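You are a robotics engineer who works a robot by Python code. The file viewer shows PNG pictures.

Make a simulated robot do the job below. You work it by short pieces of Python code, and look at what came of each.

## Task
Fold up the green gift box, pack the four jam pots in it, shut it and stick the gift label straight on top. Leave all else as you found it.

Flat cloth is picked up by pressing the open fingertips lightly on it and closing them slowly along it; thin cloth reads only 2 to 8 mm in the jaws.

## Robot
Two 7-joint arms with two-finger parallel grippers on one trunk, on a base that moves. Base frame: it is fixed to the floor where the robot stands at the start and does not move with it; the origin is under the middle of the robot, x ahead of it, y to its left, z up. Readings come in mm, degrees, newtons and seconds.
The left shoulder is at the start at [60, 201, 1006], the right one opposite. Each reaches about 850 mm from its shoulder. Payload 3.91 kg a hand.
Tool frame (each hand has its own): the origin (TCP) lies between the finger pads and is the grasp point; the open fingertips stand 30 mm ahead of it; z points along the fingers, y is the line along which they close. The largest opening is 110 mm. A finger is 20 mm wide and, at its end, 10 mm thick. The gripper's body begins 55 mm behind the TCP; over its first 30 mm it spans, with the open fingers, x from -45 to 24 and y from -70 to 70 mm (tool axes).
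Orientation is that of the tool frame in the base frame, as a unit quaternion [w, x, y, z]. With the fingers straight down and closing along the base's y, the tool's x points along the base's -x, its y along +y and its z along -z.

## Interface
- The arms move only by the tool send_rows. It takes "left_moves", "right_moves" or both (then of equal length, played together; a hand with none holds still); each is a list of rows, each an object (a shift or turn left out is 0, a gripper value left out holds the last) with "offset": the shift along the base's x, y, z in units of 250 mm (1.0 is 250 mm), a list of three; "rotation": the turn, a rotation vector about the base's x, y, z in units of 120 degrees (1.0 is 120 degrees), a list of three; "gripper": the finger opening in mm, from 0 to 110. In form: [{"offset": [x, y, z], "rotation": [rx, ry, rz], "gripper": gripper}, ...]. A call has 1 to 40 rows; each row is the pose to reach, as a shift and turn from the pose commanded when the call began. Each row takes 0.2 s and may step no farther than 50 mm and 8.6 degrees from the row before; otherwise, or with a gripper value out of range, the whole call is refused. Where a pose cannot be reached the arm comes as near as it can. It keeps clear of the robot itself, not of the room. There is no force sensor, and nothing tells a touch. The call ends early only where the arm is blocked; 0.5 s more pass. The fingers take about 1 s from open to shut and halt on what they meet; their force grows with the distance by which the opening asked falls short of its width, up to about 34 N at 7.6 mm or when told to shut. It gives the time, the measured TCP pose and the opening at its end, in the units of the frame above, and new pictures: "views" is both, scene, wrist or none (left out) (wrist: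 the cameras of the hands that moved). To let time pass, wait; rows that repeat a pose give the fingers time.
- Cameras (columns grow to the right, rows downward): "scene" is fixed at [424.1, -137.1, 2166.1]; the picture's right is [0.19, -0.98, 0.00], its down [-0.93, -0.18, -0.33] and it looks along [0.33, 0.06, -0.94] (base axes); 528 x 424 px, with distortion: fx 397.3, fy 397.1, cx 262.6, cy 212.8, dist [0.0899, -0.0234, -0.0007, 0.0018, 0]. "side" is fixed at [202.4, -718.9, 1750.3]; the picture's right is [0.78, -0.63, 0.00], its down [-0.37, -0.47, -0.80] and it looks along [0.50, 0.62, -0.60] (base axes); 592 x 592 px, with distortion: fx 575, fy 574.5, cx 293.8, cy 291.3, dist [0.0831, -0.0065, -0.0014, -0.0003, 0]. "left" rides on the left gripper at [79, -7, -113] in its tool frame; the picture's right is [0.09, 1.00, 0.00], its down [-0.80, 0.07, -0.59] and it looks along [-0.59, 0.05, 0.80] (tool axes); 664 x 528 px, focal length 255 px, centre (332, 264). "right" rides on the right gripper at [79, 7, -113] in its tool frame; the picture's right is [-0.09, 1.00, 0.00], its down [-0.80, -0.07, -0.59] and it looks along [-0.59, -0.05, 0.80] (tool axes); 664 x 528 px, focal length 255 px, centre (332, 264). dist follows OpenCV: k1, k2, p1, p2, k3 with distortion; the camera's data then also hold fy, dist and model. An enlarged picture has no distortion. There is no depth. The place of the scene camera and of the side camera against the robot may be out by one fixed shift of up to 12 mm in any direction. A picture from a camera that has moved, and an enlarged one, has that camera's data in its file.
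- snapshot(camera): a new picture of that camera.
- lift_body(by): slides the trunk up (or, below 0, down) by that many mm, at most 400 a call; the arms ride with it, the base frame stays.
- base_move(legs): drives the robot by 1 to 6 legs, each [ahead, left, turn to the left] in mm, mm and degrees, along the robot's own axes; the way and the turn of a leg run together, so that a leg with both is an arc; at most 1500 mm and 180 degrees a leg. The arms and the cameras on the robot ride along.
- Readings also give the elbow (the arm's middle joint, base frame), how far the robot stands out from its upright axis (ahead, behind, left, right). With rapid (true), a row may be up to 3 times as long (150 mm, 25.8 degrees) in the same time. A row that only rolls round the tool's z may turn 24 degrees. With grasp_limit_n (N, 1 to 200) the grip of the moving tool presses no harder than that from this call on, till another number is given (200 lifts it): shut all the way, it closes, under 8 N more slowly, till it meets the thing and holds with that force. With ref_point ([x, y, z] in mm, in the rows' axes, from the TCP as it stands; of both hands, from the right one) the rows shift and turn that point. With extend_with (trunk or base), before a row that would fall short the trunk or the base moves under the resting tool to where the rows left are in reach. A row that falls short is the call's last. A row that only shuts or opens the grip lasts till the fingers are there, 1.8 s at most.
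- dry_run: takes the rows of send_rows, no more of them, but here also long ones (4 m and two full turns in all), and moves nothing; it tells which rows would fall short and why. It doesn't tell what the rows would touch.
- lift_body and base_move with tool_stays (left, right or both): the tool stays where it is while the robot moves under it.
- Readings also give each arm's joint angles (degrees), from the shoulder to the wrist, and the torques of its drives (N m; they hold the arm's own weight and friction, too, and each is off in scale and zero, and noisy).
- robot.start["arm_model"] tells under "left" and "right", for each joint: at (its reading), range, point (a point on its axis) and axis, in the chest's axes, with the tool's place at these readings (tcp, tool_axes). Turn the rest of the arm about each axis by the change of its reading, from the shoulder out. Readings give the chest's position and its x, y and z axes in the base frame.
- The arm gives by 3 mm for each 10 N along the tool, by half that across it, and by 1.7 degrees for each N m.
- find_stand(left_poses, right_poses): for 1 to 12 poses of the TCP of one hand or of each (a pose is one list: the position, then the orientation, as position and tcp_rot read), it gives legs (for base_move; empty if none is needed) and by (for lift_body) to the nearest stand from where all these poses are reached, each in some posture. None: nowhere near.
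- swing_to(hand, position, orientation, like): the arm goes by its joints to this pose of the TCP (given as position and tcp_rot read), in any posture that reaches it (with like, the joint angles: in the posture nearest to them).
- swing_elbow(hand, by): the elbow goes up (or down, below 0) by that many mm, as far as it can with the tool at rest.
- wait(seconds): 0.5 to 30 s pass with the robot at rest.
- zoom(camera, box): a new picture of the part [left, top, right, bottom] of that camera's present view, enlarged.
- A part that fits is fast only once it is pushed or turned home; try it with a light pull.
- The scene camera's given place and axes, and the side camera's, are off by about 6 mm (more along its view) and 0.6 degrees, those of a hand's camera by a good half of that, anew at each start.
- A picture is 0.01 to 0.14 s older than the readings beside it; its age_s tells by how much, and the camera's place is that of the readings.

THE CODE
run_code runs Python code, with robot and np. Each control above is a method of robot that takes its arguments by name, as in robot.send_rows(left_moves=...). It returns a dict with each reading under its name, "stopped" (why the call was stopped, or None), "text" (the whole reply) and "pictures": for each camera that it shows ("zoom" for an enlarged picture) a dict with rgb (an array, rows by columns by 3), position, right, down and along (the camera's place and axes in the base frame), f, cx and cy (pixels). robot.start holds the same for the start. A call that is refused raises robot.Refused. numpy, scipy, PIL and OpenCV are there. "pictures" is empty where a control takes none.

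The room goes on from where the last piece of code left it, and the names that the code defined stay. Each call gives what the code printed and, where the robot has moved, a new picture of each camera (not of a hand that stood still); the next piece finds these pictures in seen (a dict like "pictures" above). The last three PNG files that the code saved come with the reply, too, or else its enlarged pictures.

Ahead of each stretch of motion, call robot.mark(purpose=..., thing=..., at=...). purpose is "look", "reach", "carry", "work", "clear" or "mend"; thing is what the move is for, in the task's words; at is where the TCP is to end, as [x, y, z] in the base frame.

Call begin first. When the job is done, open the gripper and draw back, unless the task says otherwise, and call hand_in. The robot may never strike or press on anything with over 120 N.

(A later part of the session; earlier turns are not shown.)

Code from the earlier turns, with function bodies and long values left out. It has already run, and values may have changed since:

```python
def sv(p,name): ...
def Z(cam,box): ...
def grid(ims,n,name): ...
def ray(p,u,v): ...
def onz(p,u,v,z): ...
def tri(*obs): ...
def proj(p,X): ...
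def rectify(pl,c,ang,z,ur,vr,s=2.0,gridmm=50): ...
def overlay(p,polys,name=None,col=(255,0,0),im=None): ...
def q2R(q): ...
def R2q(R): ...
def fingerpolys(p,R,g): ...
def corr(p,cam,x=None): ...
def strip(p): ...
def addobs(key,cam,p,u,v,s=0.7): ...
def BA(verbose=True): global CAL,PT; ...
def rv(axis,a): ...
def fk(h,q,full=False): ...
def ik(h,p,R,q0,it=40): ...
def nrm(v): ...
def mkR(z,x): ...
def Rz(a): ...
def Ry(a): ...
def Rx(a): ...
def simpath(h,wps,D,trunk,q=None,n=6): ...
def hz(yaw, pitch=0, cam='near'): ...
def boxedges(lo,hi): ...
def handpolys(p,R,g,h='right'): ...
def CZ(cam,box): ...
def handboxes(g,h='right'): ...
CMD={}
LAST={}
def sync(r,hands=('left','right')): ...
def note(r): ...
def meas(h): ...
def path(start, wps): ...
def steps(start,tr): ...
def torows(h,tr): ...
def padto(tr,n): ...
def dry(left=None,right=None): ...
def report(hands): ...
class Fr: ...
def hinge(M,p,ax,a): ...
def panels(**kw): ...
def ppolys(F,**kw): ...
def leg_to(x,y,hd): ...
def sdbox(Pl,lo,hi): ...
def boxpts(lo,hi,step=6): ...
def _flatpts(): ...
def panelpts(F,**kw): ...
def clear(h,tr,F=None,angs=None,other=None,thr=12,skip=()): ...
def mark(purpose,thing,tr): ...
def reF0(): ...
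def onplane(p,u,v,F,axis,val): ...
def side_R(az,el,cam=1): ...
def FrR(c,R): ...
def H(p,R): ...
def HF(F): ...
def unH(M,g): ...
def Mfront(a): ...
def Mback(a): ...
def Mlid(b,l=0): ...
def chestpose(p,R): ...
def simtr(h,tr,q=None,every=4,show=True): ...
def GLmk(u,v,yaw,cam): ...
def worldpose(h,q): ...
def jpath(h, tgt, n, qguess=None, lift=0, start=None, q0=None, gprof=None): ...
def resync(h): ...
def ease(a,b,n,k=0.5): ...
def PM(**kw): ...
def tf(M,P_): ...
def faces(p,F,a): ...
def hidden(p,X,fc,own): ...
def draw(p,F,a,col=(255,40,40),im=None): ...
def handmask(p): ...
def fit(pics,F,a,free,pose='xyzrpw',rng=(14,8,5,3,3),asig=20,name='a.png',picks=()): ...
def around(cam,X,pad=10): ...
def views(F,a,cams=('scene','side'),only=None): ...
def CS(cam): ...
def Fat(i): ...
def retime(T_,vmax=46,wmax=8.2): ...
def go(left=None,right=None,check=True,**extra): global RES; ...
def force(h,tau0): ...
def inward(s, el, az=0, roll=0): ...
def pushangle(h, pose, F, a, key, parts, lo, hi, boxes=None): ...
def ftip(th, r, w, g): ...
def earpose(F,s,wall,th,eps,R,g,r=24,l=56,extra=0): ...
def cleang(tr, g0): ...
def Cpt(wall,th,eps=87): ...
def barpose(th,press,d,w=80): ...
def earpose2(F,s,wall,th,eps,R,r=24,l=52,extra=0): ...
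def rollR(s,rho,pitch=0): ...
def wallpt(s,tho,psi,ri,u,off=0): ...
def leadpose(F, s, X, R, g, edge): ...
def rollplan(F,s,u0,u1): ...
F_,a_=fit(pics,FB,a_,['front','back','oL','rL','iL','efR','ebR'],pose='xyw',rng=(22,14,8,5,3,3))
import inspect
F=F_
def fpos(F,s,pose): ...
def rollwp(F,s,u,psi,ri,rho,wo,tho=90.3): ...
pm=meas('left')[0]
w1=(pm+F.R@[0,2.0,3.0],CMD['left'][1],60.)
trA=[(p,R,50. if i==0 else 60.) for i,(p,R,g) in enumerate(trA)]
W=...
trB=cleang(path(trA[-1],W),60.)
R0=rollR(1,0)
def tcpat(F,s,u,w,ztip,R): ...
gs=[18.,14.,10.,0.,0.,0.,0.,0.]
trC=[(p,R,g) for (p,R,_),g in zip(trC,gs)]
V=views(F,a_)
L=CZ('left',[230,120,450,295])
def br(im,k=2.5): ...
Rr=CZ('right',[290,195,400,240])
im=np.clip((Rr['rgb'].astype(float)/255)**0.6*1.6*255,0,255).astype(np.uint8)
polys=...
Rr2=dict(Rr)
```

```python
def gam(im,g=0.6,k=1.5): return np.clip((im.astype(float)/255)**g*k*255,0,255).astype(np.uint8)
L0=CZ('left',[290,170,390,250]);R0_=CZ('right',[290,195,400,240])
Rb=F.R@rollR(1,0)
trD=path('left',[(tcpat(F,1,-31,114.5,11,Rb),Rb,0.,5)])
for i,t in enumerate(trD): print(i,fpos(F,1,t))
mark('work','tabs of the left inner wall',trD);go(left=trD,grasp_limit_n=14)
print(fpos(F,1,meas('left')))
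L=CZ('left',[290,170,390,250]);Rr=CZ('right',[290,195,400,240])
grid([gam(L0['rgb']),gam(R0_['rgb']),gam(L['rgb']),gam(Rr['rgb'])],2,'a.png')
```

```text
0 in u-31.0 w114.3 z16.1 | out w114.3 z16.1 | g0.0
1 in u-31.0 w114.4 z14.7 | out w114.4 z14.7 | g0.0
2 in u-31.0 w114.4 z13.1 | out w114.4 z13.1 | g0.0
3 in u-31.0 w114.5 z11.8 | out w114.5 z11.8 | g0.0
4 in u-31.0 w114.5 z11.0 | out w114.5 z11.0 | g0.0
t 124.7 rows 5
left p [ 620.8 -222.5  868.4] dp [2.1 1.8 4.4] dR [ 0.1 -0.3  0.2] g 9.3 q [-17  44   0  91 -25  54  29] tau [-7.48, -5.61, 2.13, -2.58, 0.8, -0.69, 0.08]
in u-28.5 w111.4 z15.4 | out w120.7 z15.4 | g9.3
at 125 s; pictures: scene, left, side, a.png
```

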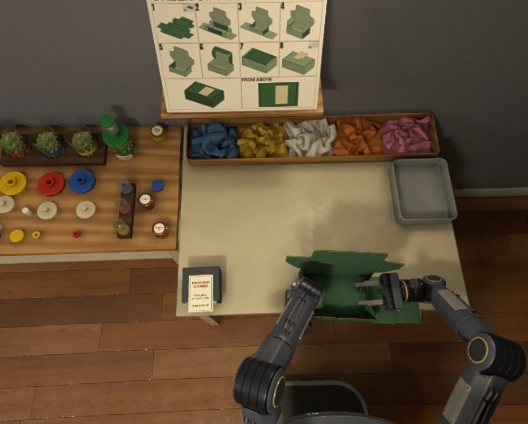

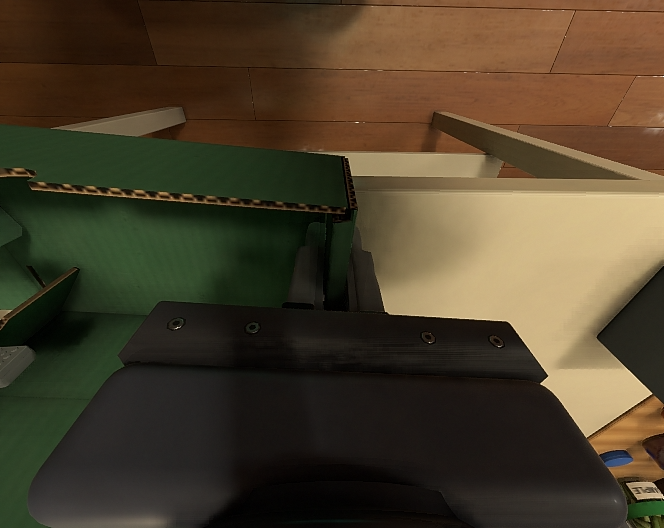

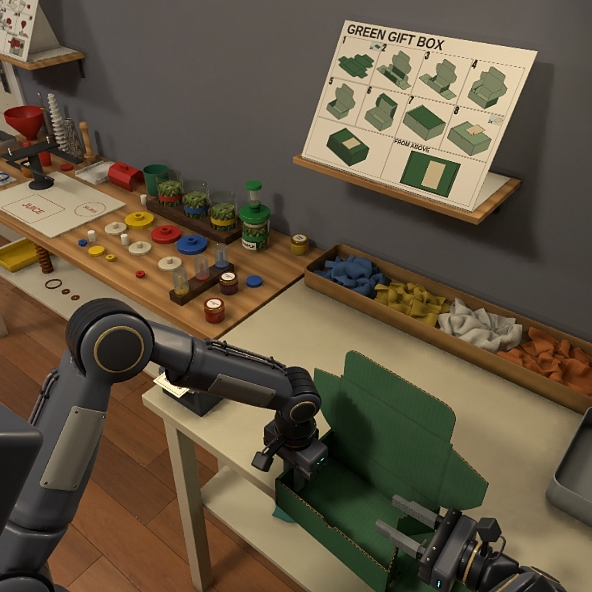

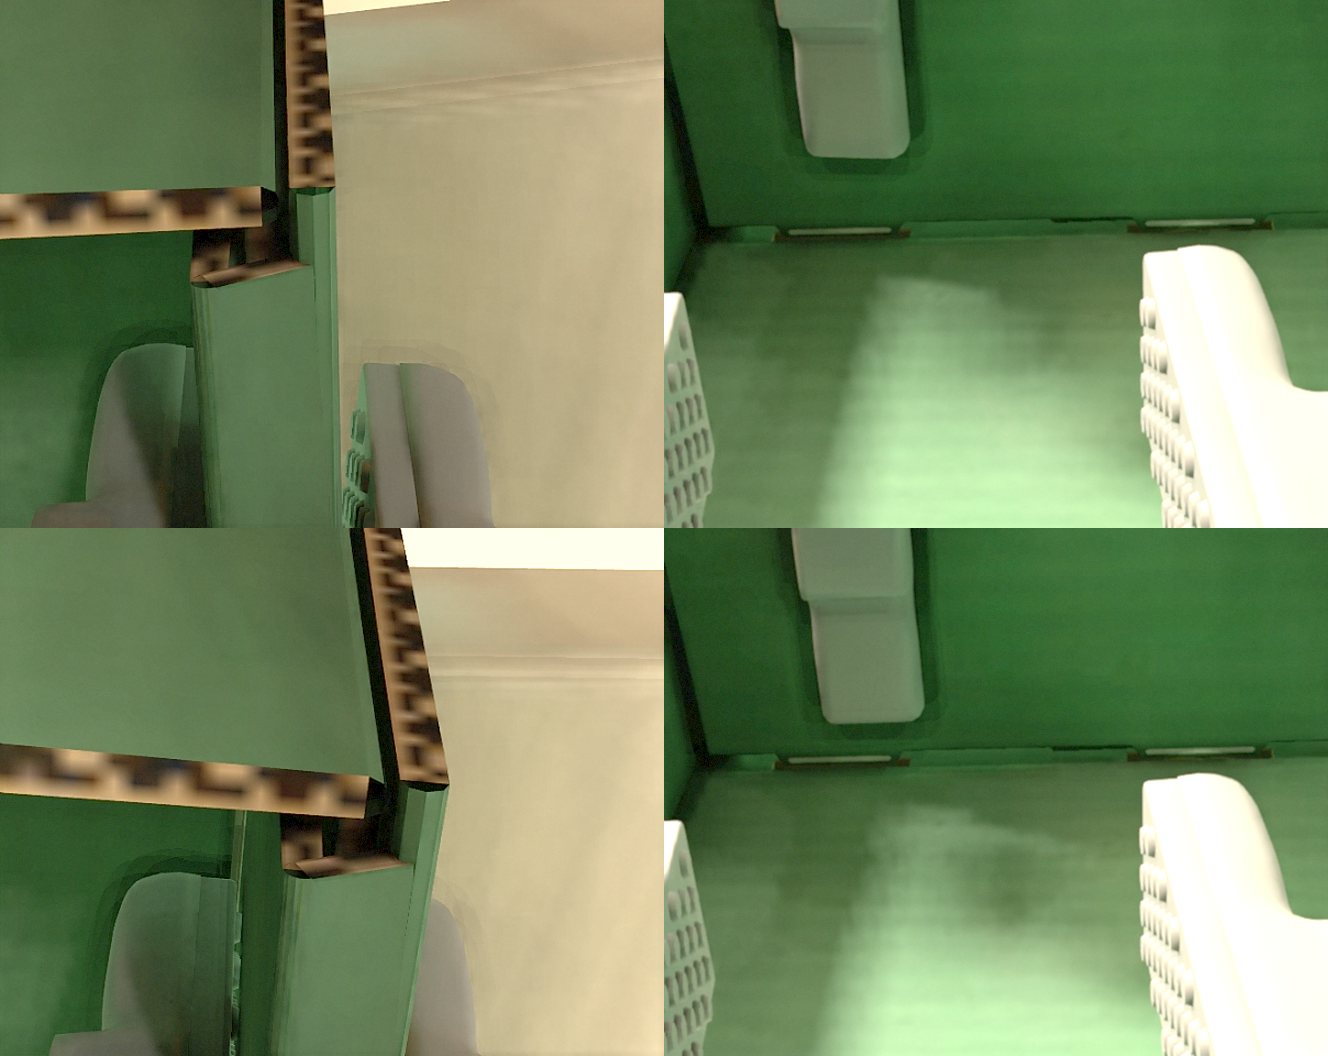

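```python
def palmpose(F,s,uE,zE,th,w=115.):
    R=F.R@rollR(s,0,th);return np.ravel(F.w([uE,s*w,zE]))-R@[24,0,-55],R
p,R=palmpose(F,1,-55,83,28);print(F.R.T@R, fpos(F,1,(p,R,13.)))
trE=path('left',[(p,R,13.5,6)]);trE=[(p_,R_,13.5) for p_,R_,g in trE]
for i,t in enumerate(trE): print(i,fpos(F,1,t),F.l(t[0]+t[1]@[24,0,-55]))
dry(left=trE);simtr('left',trE)
clear('left',trE,F,a_,other=('right',[meas('right')]),skip=('oL','iL','efL','ebL'))
```

```text
[[-0.9 -0.   0.5]
 [ 0.   1.  -0. ]
 [-0.5  0.  -0.9]] in u6.1 w108.5 z19.2 | out w121.5 z19.2 | g13.0
0 in u-26.7 w107.8 z11.6 | out w121.3 z11.6 | g13.5 [-55.4 114.6  95.1]
1 in u-19.9 w107.9 z12.7 | out w121.4 z12.7 | g13.5 [-55.8 114.6  93.4]
2 in u-11.8 w108.0 z14.3 | out w121.5 z14.3 | g13.5 [-56.1 114.8  90.7]
3 in u-3.9 w108.1 z16.3 | out w121.6 z16.3 | g13.5 [-55.9 114.9  87.6]
4 in u2.5 w108.2 z18.1 | out w121.7 z18.1 | g13.5 [-55.4 115.   84.8]
5 in u6.1 w108.2 z19.2 | out w121.7 z19.2 | g13.5 [-55. 115.  83.]
left 6 rows, max step (np.float64(5.1), np.float64(6.1))
every row is in reach
  left 0 [-18  44   0  93 -26  50  31] err 0
  left 4 [-30  40 -16 106 -43  21  50] err 0
  left 5 [-34  41 -20 108 -46  17  54] err 0
left near: midB-rL 3@5, midA-rL 4@0, rootB-rL 5@5, rootA-rL 5@5, body-rL 8@5, tipB-floor 11@0, tipA-floor 12@0
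at 125 s; pictures: scene, side
```

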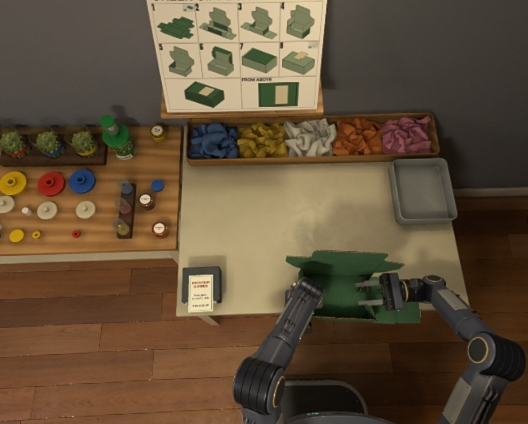

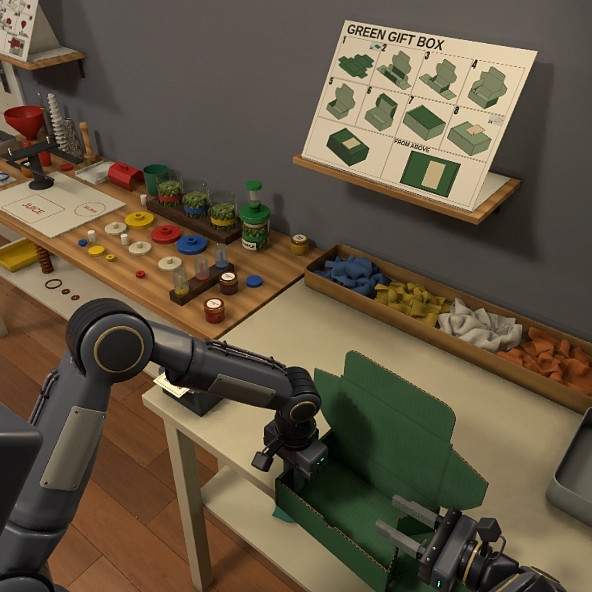

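```python
mark('work','top of the left side wall',trE);go(left=trE)
m=meas('left');print(fpos(F,1,m),F.l(m[0]+m[1]@[24,0,-55]))
tauL=np.array(LAST['left_joint torques'])
V=views(F,a_);L=CS('left');Rr=CZ('right',[262,110,432,245])
grid([V[0]['rgb'],gam(V[1]['rgb'],0.8,1.3),L['rgb'],gam(Rr['rgb'])],2,'a.png')
```

```text
t 126.7 rows 6
left p [ 642.5 -221.6  867.2] dp [ 1.1 -1.1 -1.5] dR [-0.4 -0.3  0. ] g 12.9 q [-34  41 -20 108 -47  16  56] tau [-6.2, -7.27, -0.1, -4.44, 0.06, -0.35, 0.01]
in u7.1 w107.1 z17.8 | out w120.0 z17.7 | g12.9 [-54.3 114.   81.3]
at 127 s; pictures: scene, left, side, a.png
```

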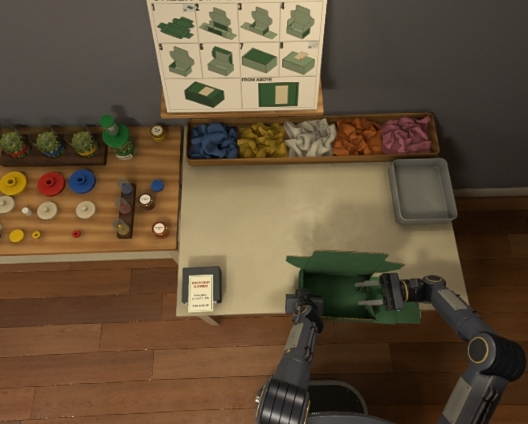

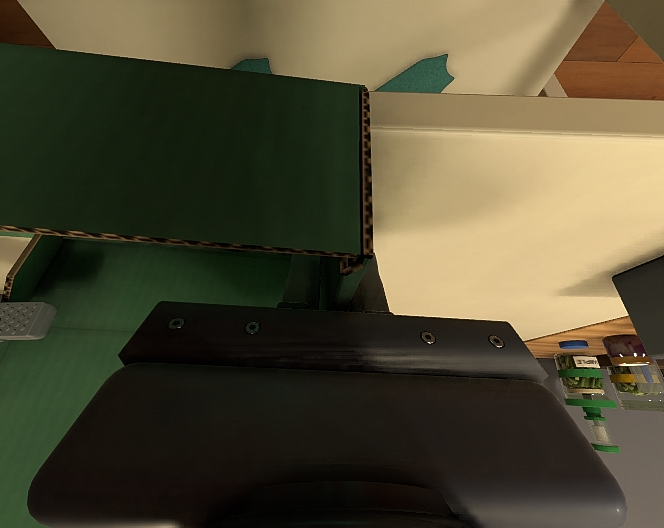

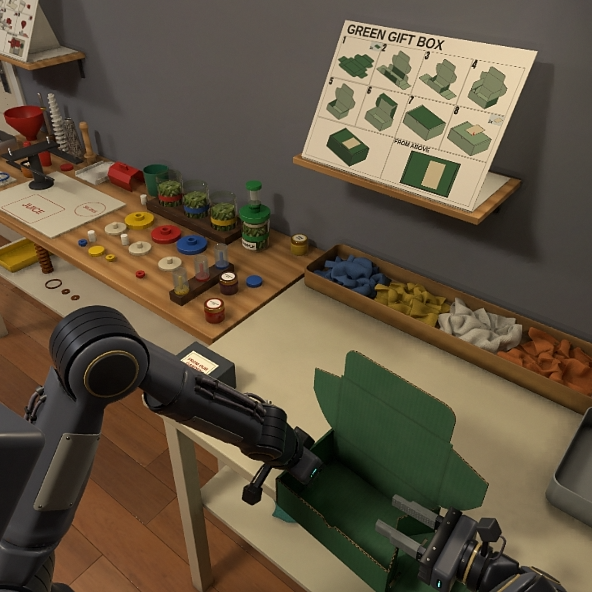

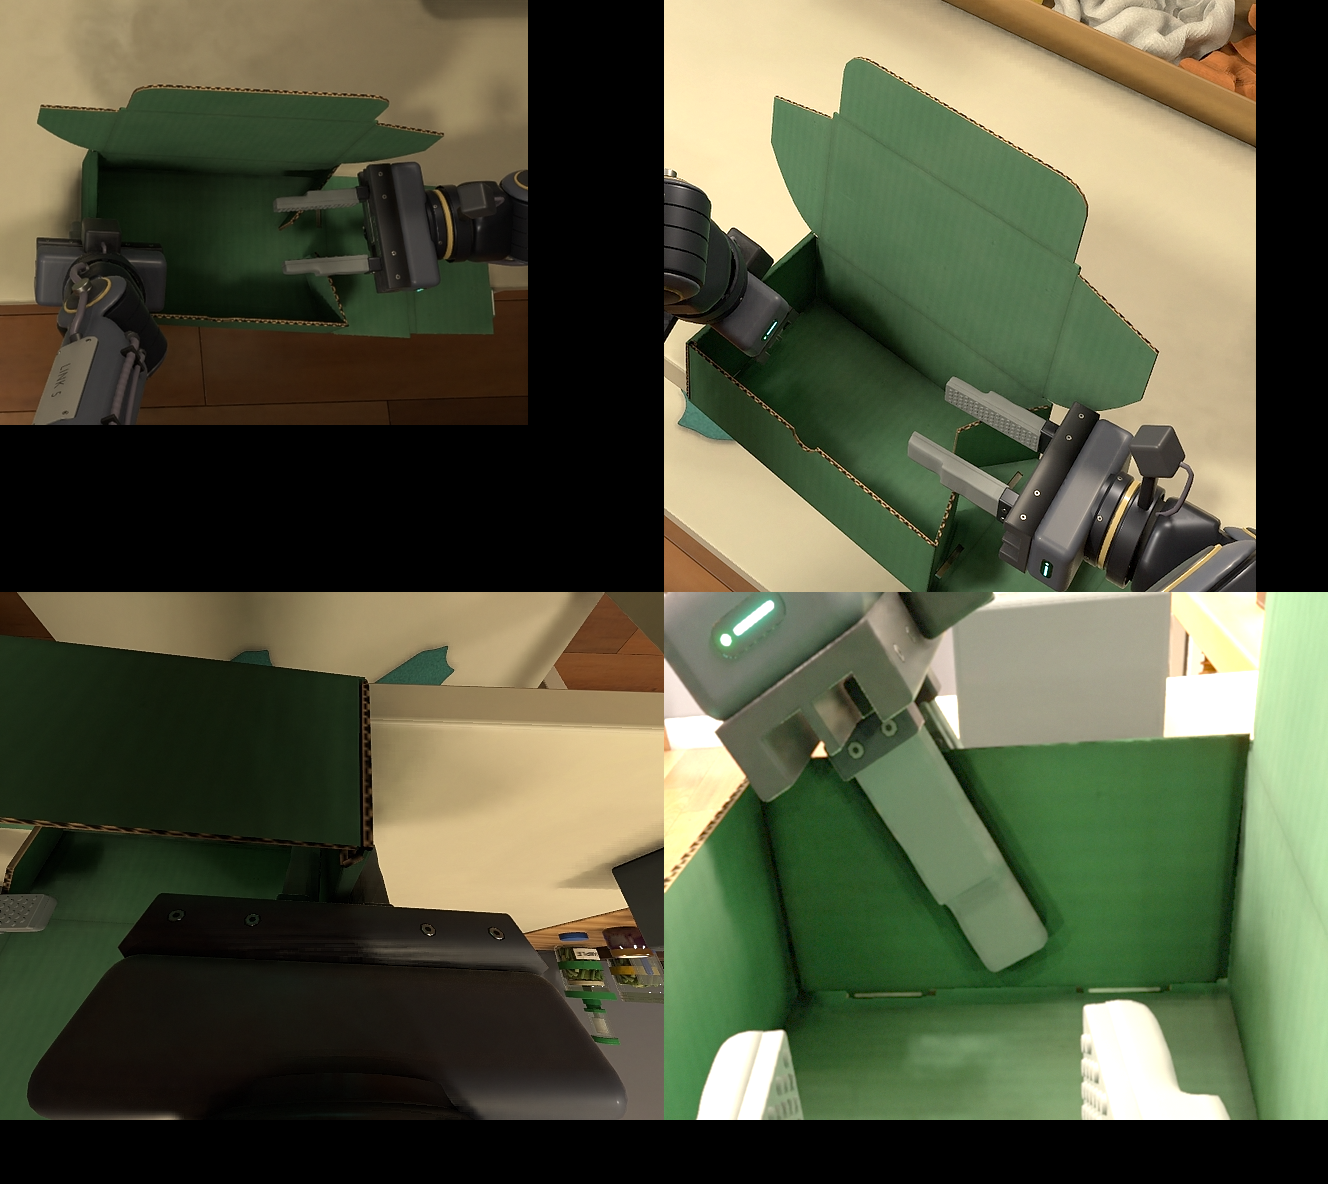

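```python
Rr1=CZ('right',[290,195,400,240]);L1=CZ('left',[290,220,400,308])
Sd=around('side',F.w(np.array([[-75,120,0],[75,120,0],[-75,120,80],[75,120,80],[0,80,0]])),4)
grid([gam(R0_['rgb']),gam(Rr1['rgb']),gam(L1['rgb'],0.5,1.8),gam(Sd['rgb'],0.5,1.6)],2,'a.png')
```

```text
at 127 s; pictures: a.png
```

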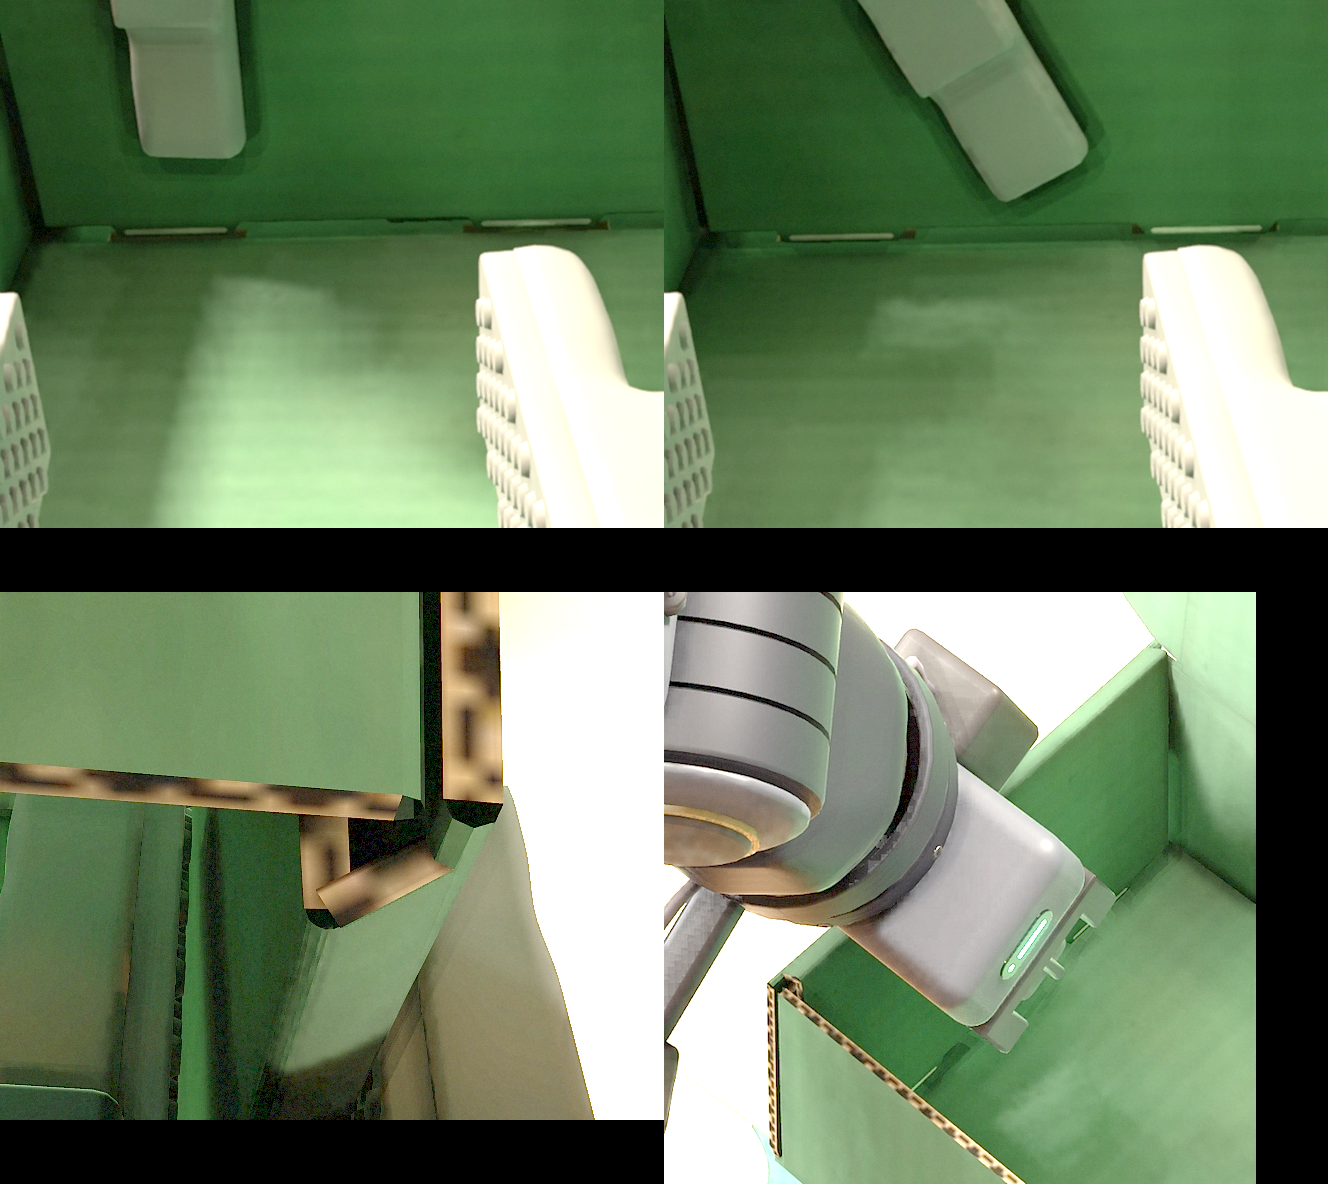

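```python
p1,R1=palmpose(F,1,-55,82,28,115.3);p2,_=palmpose(F,1,-55,67,28,115.3)
trF=path('left',[(p1,R1,0.,2),(p2,R1,0.,5)]);trF=[(p_,R_,0.) for p_,R_,g in trF]
mark('work','top of the left side wall',trF);go(left=trF,grasp_limit_n=14)
m=meas('left');print(fpos(F,1,m),F.l(m[0]+m[1]@[24,0,-55]),force('left',tauL))
Rr2=CZ('right',[290,195,400,240]);L2=CZ('left',[290,220,400,308])
grid([gam(Rr1['rgb']),gam(Rr2['rgb']),gam(L1['rgb'],0.5,1.8),gam(L2['rgb'],0.5,1.8)],2,'a.png')
```

```text
t 129.1 rows 7
left p [ 641.9 -220.8  860.6] dp [ 0.5 -0.6  7.9] dR [0.2 0.2 0.1] g 9.2 q [-34  42 -20 108 -48  16  56] tau [-4.43, -0.05, 1.88, 1.15, 0.67, -0.12, 0.05]
in u6.5 w110.2 z11.1 | out w119.4 z11.1 | g9.2 [-54.5 114.4  75. ] [ 1.6  3.6 16. ]
at 129 s; pictures: scene, left, side, a.png
```

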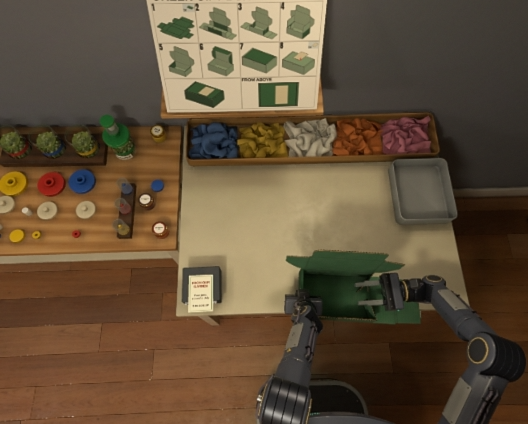

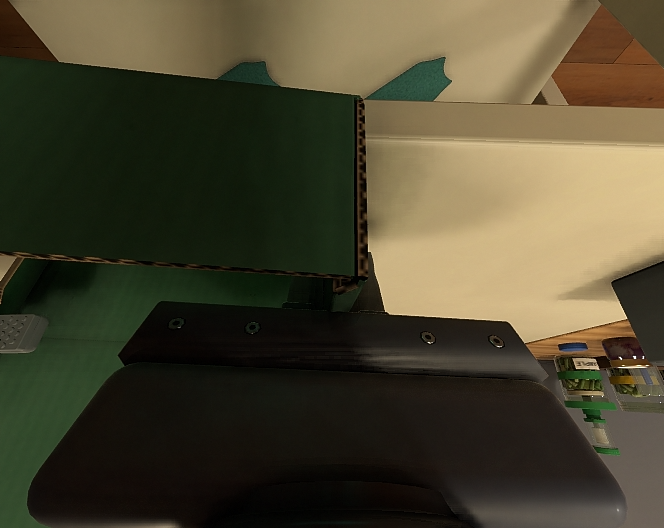

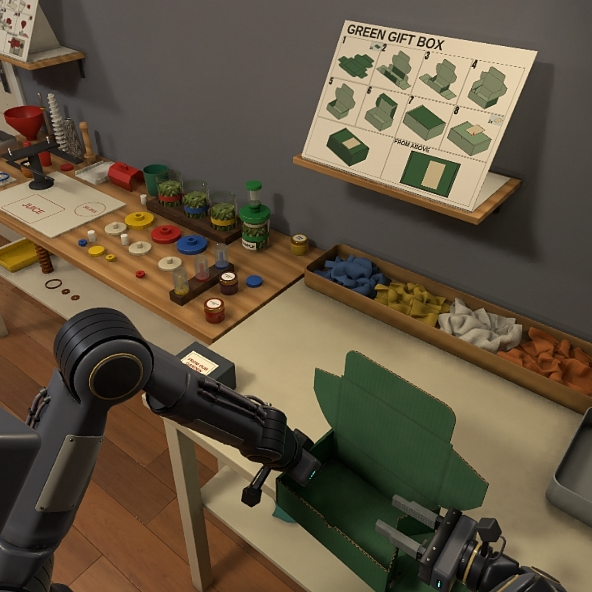

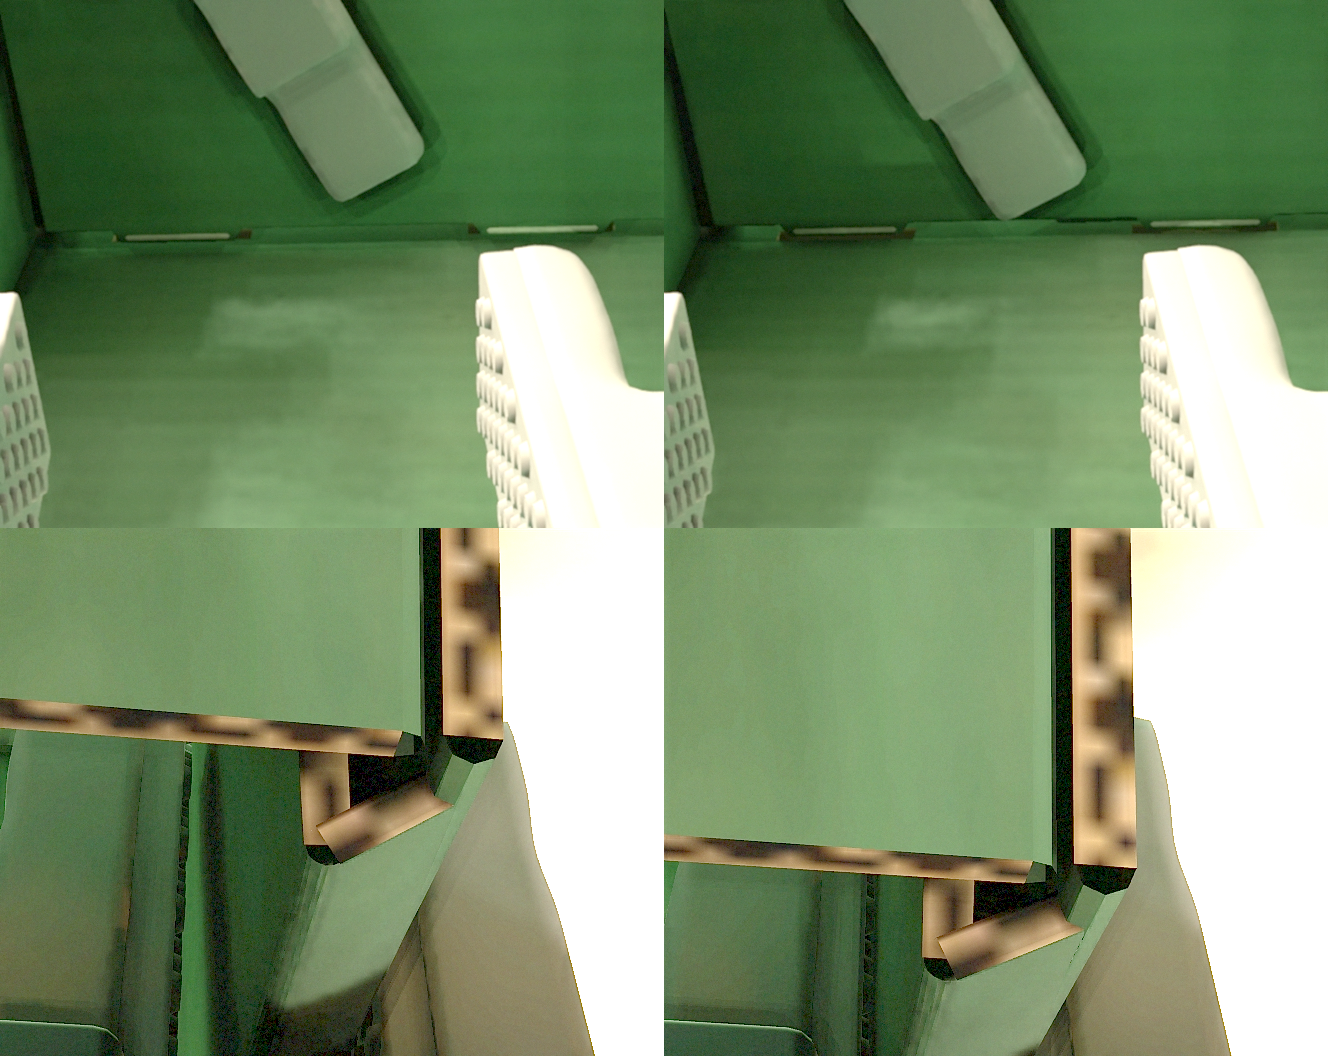

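```python
Rz_=CZ('right',[262,110,372,197]);Lf=CS('left');m=meas('left')
edge=[m[0]+np.array([[24,-58,-55],[24,58,-55],[-24,58,-55],[-24,-58,-55],[24,-58,-55]])@m[1].T]
rim=[F.w(np.array([[-71,111,75.5],[71,111,75.5]]))]
Rz2=dict(Rz_);Rz2['rgb']=gam(Rz_['rgb'],0.6,1.2);Lf2=dict(Lf);Lf2['rgb']=gam(Lf['rgb'],0.6,1.2)
Sd=around('side',F.w(np.array([[-75,120,50],[-20,120,50],[-75,120,90],[-20,120,90],[-40,50,70]])),4);Sd['rgb']=gam(Sd['rgb'],0.6,1.3)
grid([overlay(Rz2,edge+rim),overlay(Lf2,edge+rim),overlay(Sd,edge+rim),Sd['rgb']],2,'a.png')
```

```text
at 129 s; pictures: a.png
```

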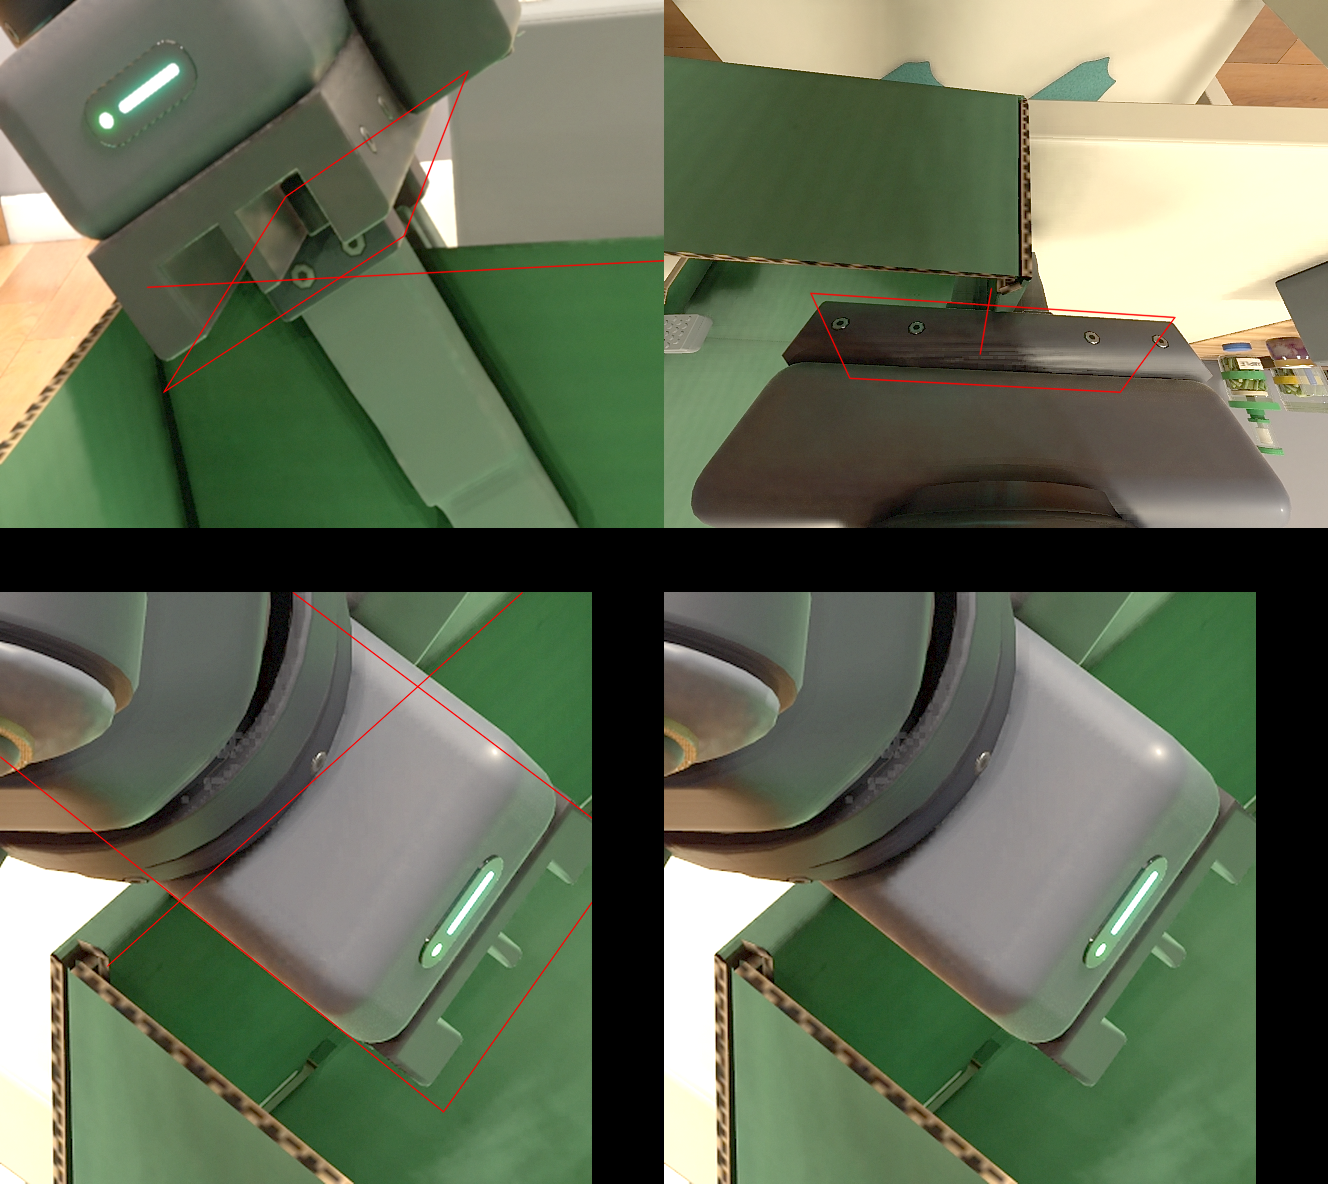

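```python
p3,_=palmpose(F,1,-55,59,28,115.3)
trG=path('left',[(p3,R1,0.,4)])
mark('work','top of the left side wall',trG);go(left=trG)
m=meas('left');print(fpos(F,1,m),F.l(m[0]+m[1]@[24,0,-55]),force('left',tauL))
Rr3=CZ('right',[290,195,400,240]);L3=CZ('left',[290,240,400,328])
grid([gam(Rr2['rgb']),gam(Rr3['rgb']),gam(L2['rgb'],0.5,1.8),gam(L3['rgb'],0.5,1.8)],2,'a.png')
```

```text
t 130.1 rows 4
left p [ 640.7 -220.   858.5] dp [-0.7  0.2 13.8] dR [-0.1  0.8  0.2] g 9.3 q [-32  42 -19 107 -47  17  55] tau [-2.77, 4.05, 2.2, 4.53, 0.88, -0.08, 0.07]
in u5.1 w111.0 z8.8 | out w120.3 z8.8 | g9.3 [-55.1 115.4  73.5] [ 2.7  4.3 25. ]
at 130 s; pictures: scene, side, a.png
```

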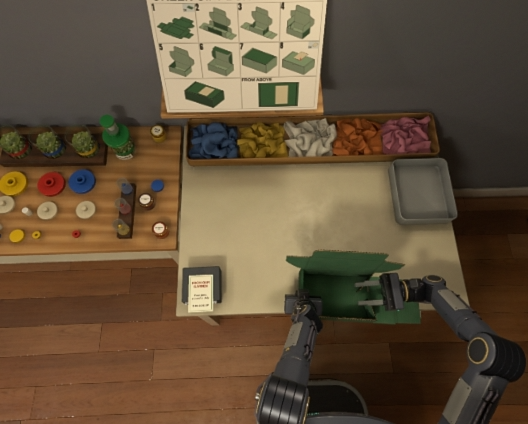

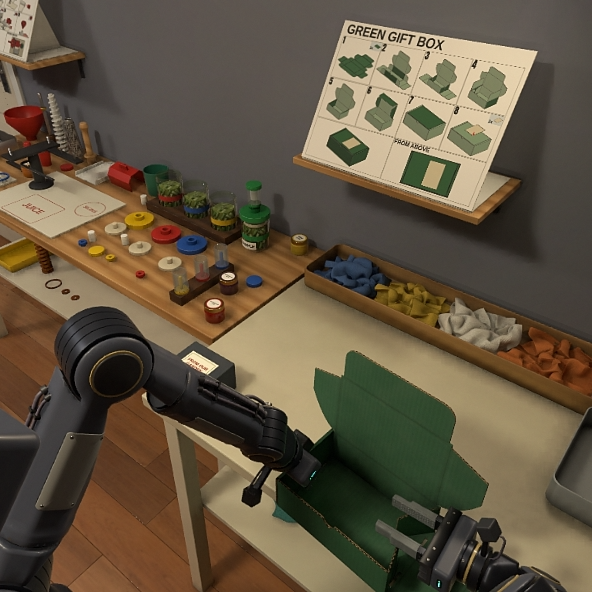

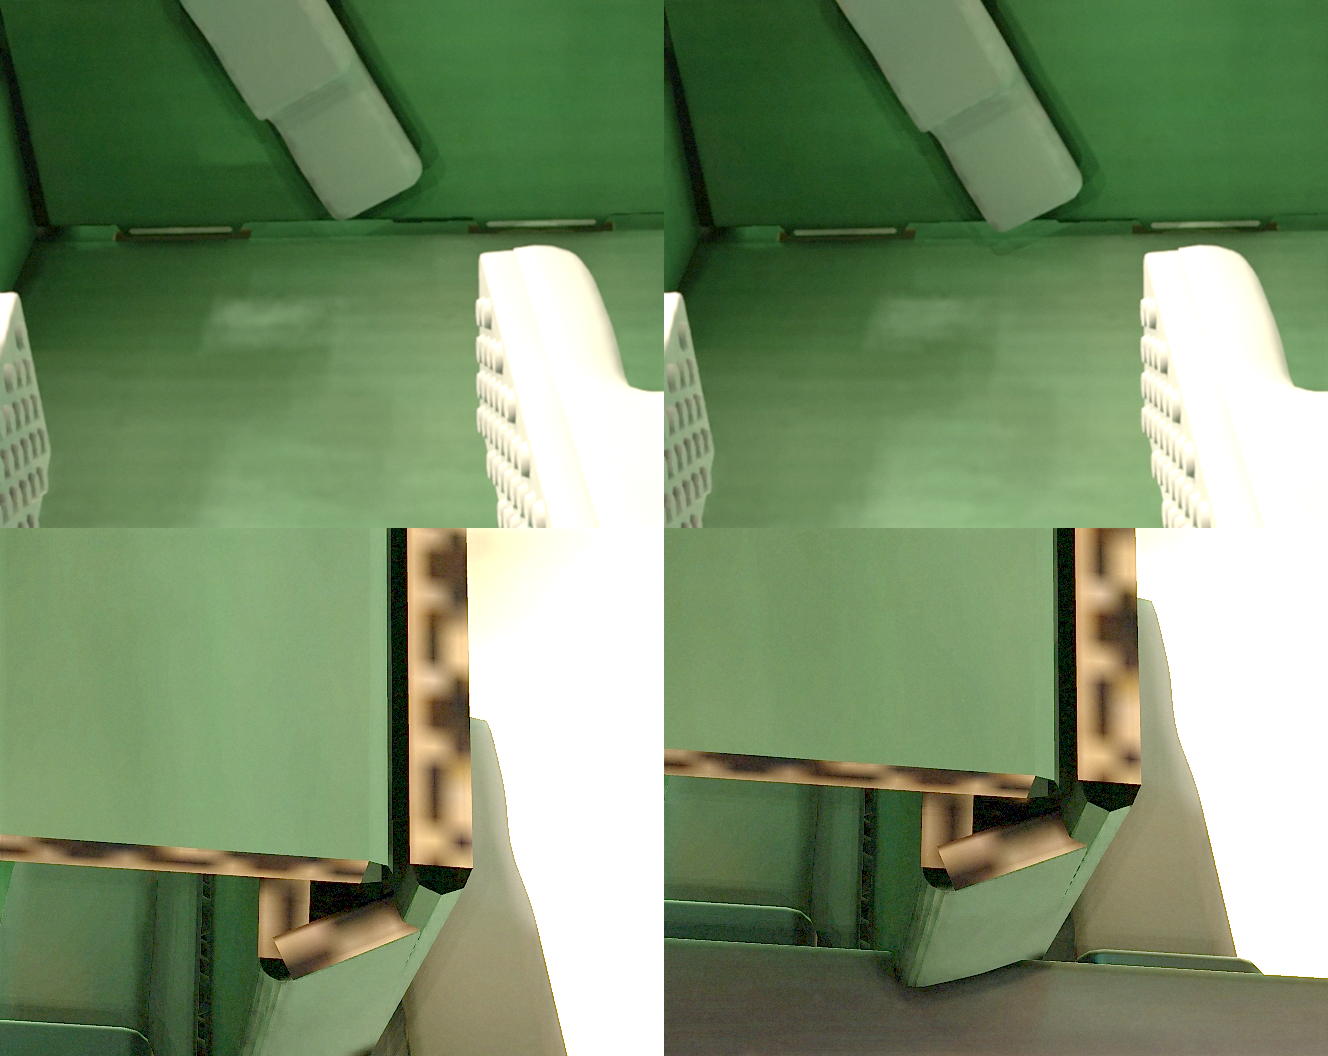

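```python
src=inspect.getsource(go).replace('far>14','far>FAR');FAR=26;exec(src)
p4,_=palmpose(F,1,-55,52,28,115.0)
trG=path('left',[(p4,R1,0.,3)])
mark('work','top of the left side wall',trG);go(left=trG)
m=meas('left');print(fpos(F,1,m),F.l(m[0]+m[1]@[24,0,-55]),force('left',tauL))
Rr4=CZ('right',[290,195,400,240]);L4=CZ('left',[290,240,400,328])
grid([gam(Rr3['rgb']),gam(Rr4['rgb']),gam(L3['rgb'],0.5,1.8),gam(L4['rgb'],0.5,1.8)],2,'a.png')
```

```text
t 131.1 rows 3
left p [ 639.3 -220.7  857.3] dp [-2.1 -0.2 19.6] dR [-0.3  1.4  0.2] g 9.3 q [-31  42 -18 107 -47  18  55] tau [-2.87, 7.04, 3.34, 7.09, 1.01, -0.16, 0.02]
in u3.3 w110.5 z7.5 | out w119.8 z7.5 | g9.3 [-56.2 115.   72.8] [ 4.6  7.1 30.5]
at 131 s; pictures: scene, side, a.png
```

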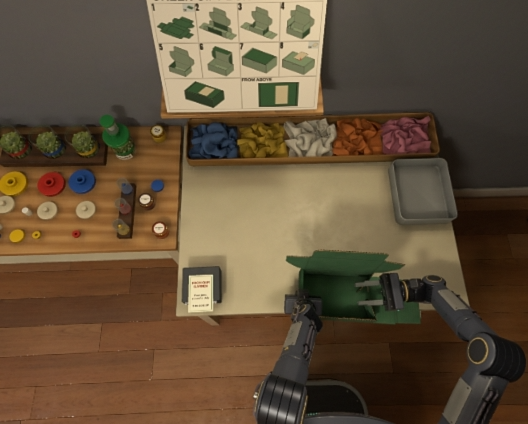

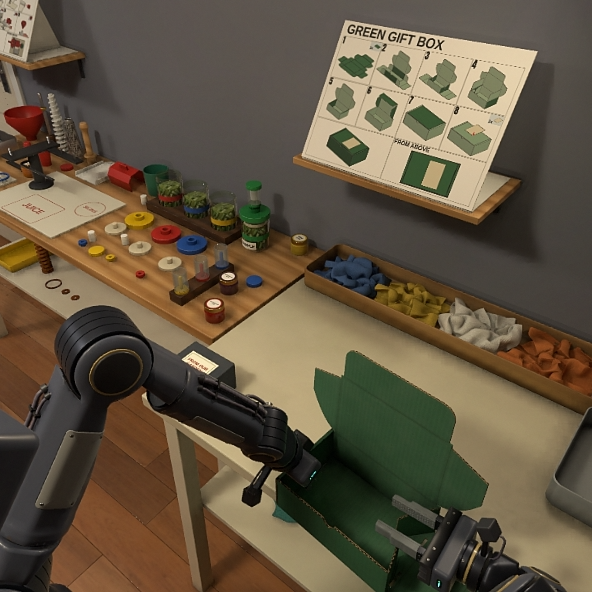

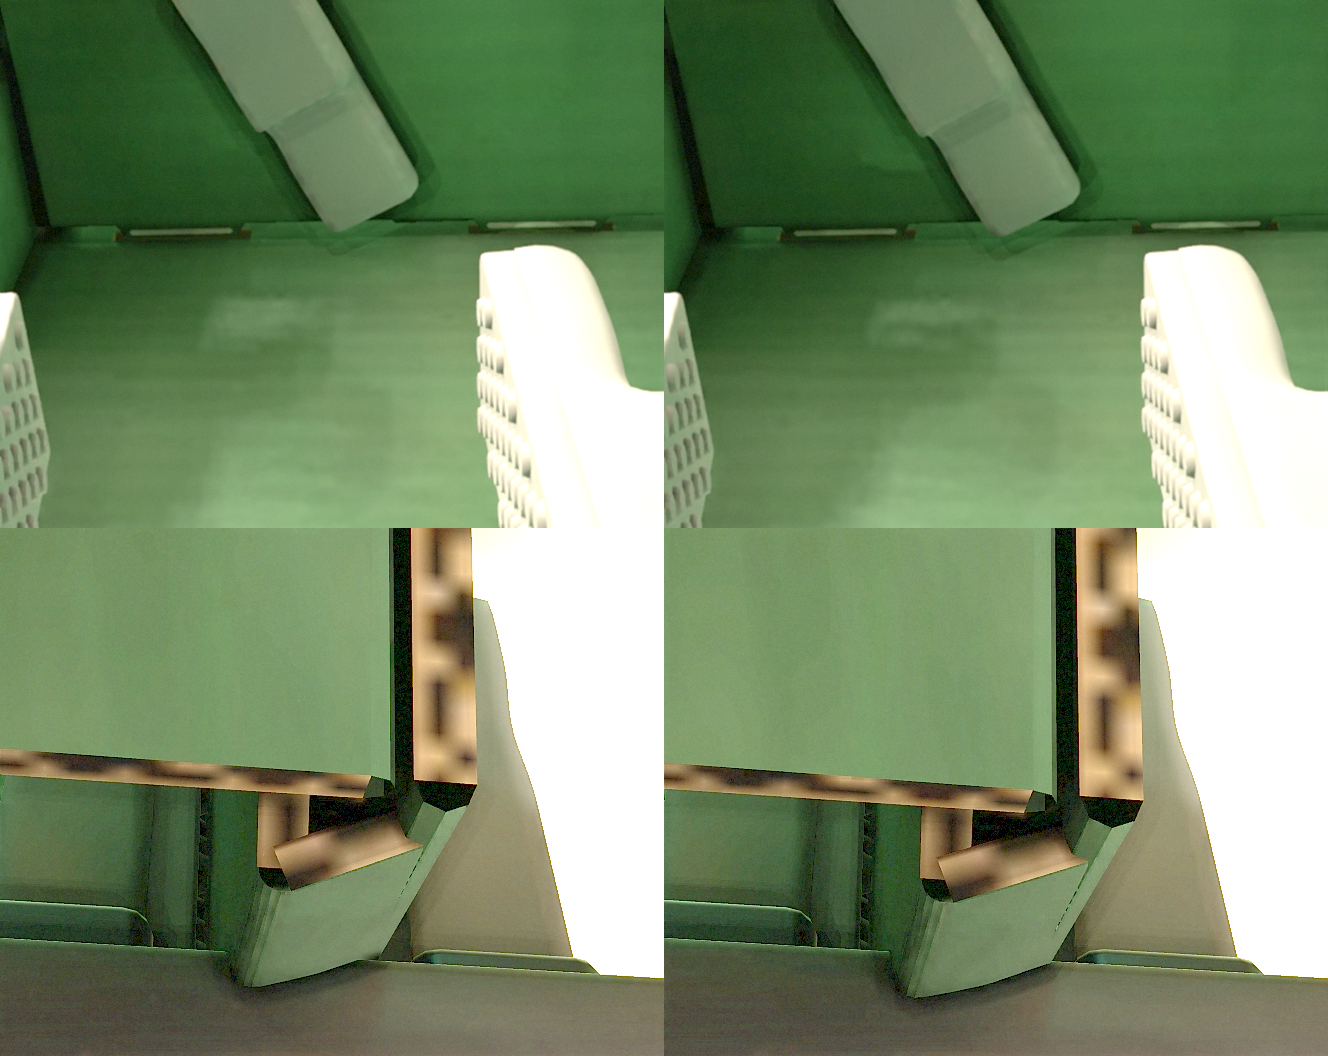

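```python
p5,_=palmpose(F,1,-55,80,28,114.6)
trH=path('left',[(p5,R1,15.5,4)]);trH=[(p_,R_,0. if i<2 else 15.5) for i,(p_,R_,g) in enumerate(trH)]
mark('work','tabs of the left inner wall',trH);go(left=trH)
m=meas('left');print(fpos(F,1,m),F.l(m[0]+m[1]@[24,0,-55]),force('left',tauL))
Rr5=CZ('right',[290,195,400,240]);L5=CZ('left',[290,230,400,318])
grid([gam(Rr4['rgb']),gam(Rr5['rgb']),gam(L4['rgb'],0.5,1.8),gam(L5['rgb'],0.5,1.8)],2,'a.png')
```

```text
t 133.1 rows 4
left p [ 641.1 -221.9  865.2] dp [-0.4 -1.  -0.5] dR [-0.2  0.   0.2] g 15.2 q [-34  41 -20 108 -47  16  56] tau [-5.51, -7.67, -1.23, -4.4, -0.05, -0.2, 0.01]
in u5.6 w106.0 z15.7 | out w121.2 z15.7 | g15.2 [-55.5 113.6  79.5] [ 0.3 -2.  -0.7]
at 133 s; pictures: scene, left, side, a.png
```

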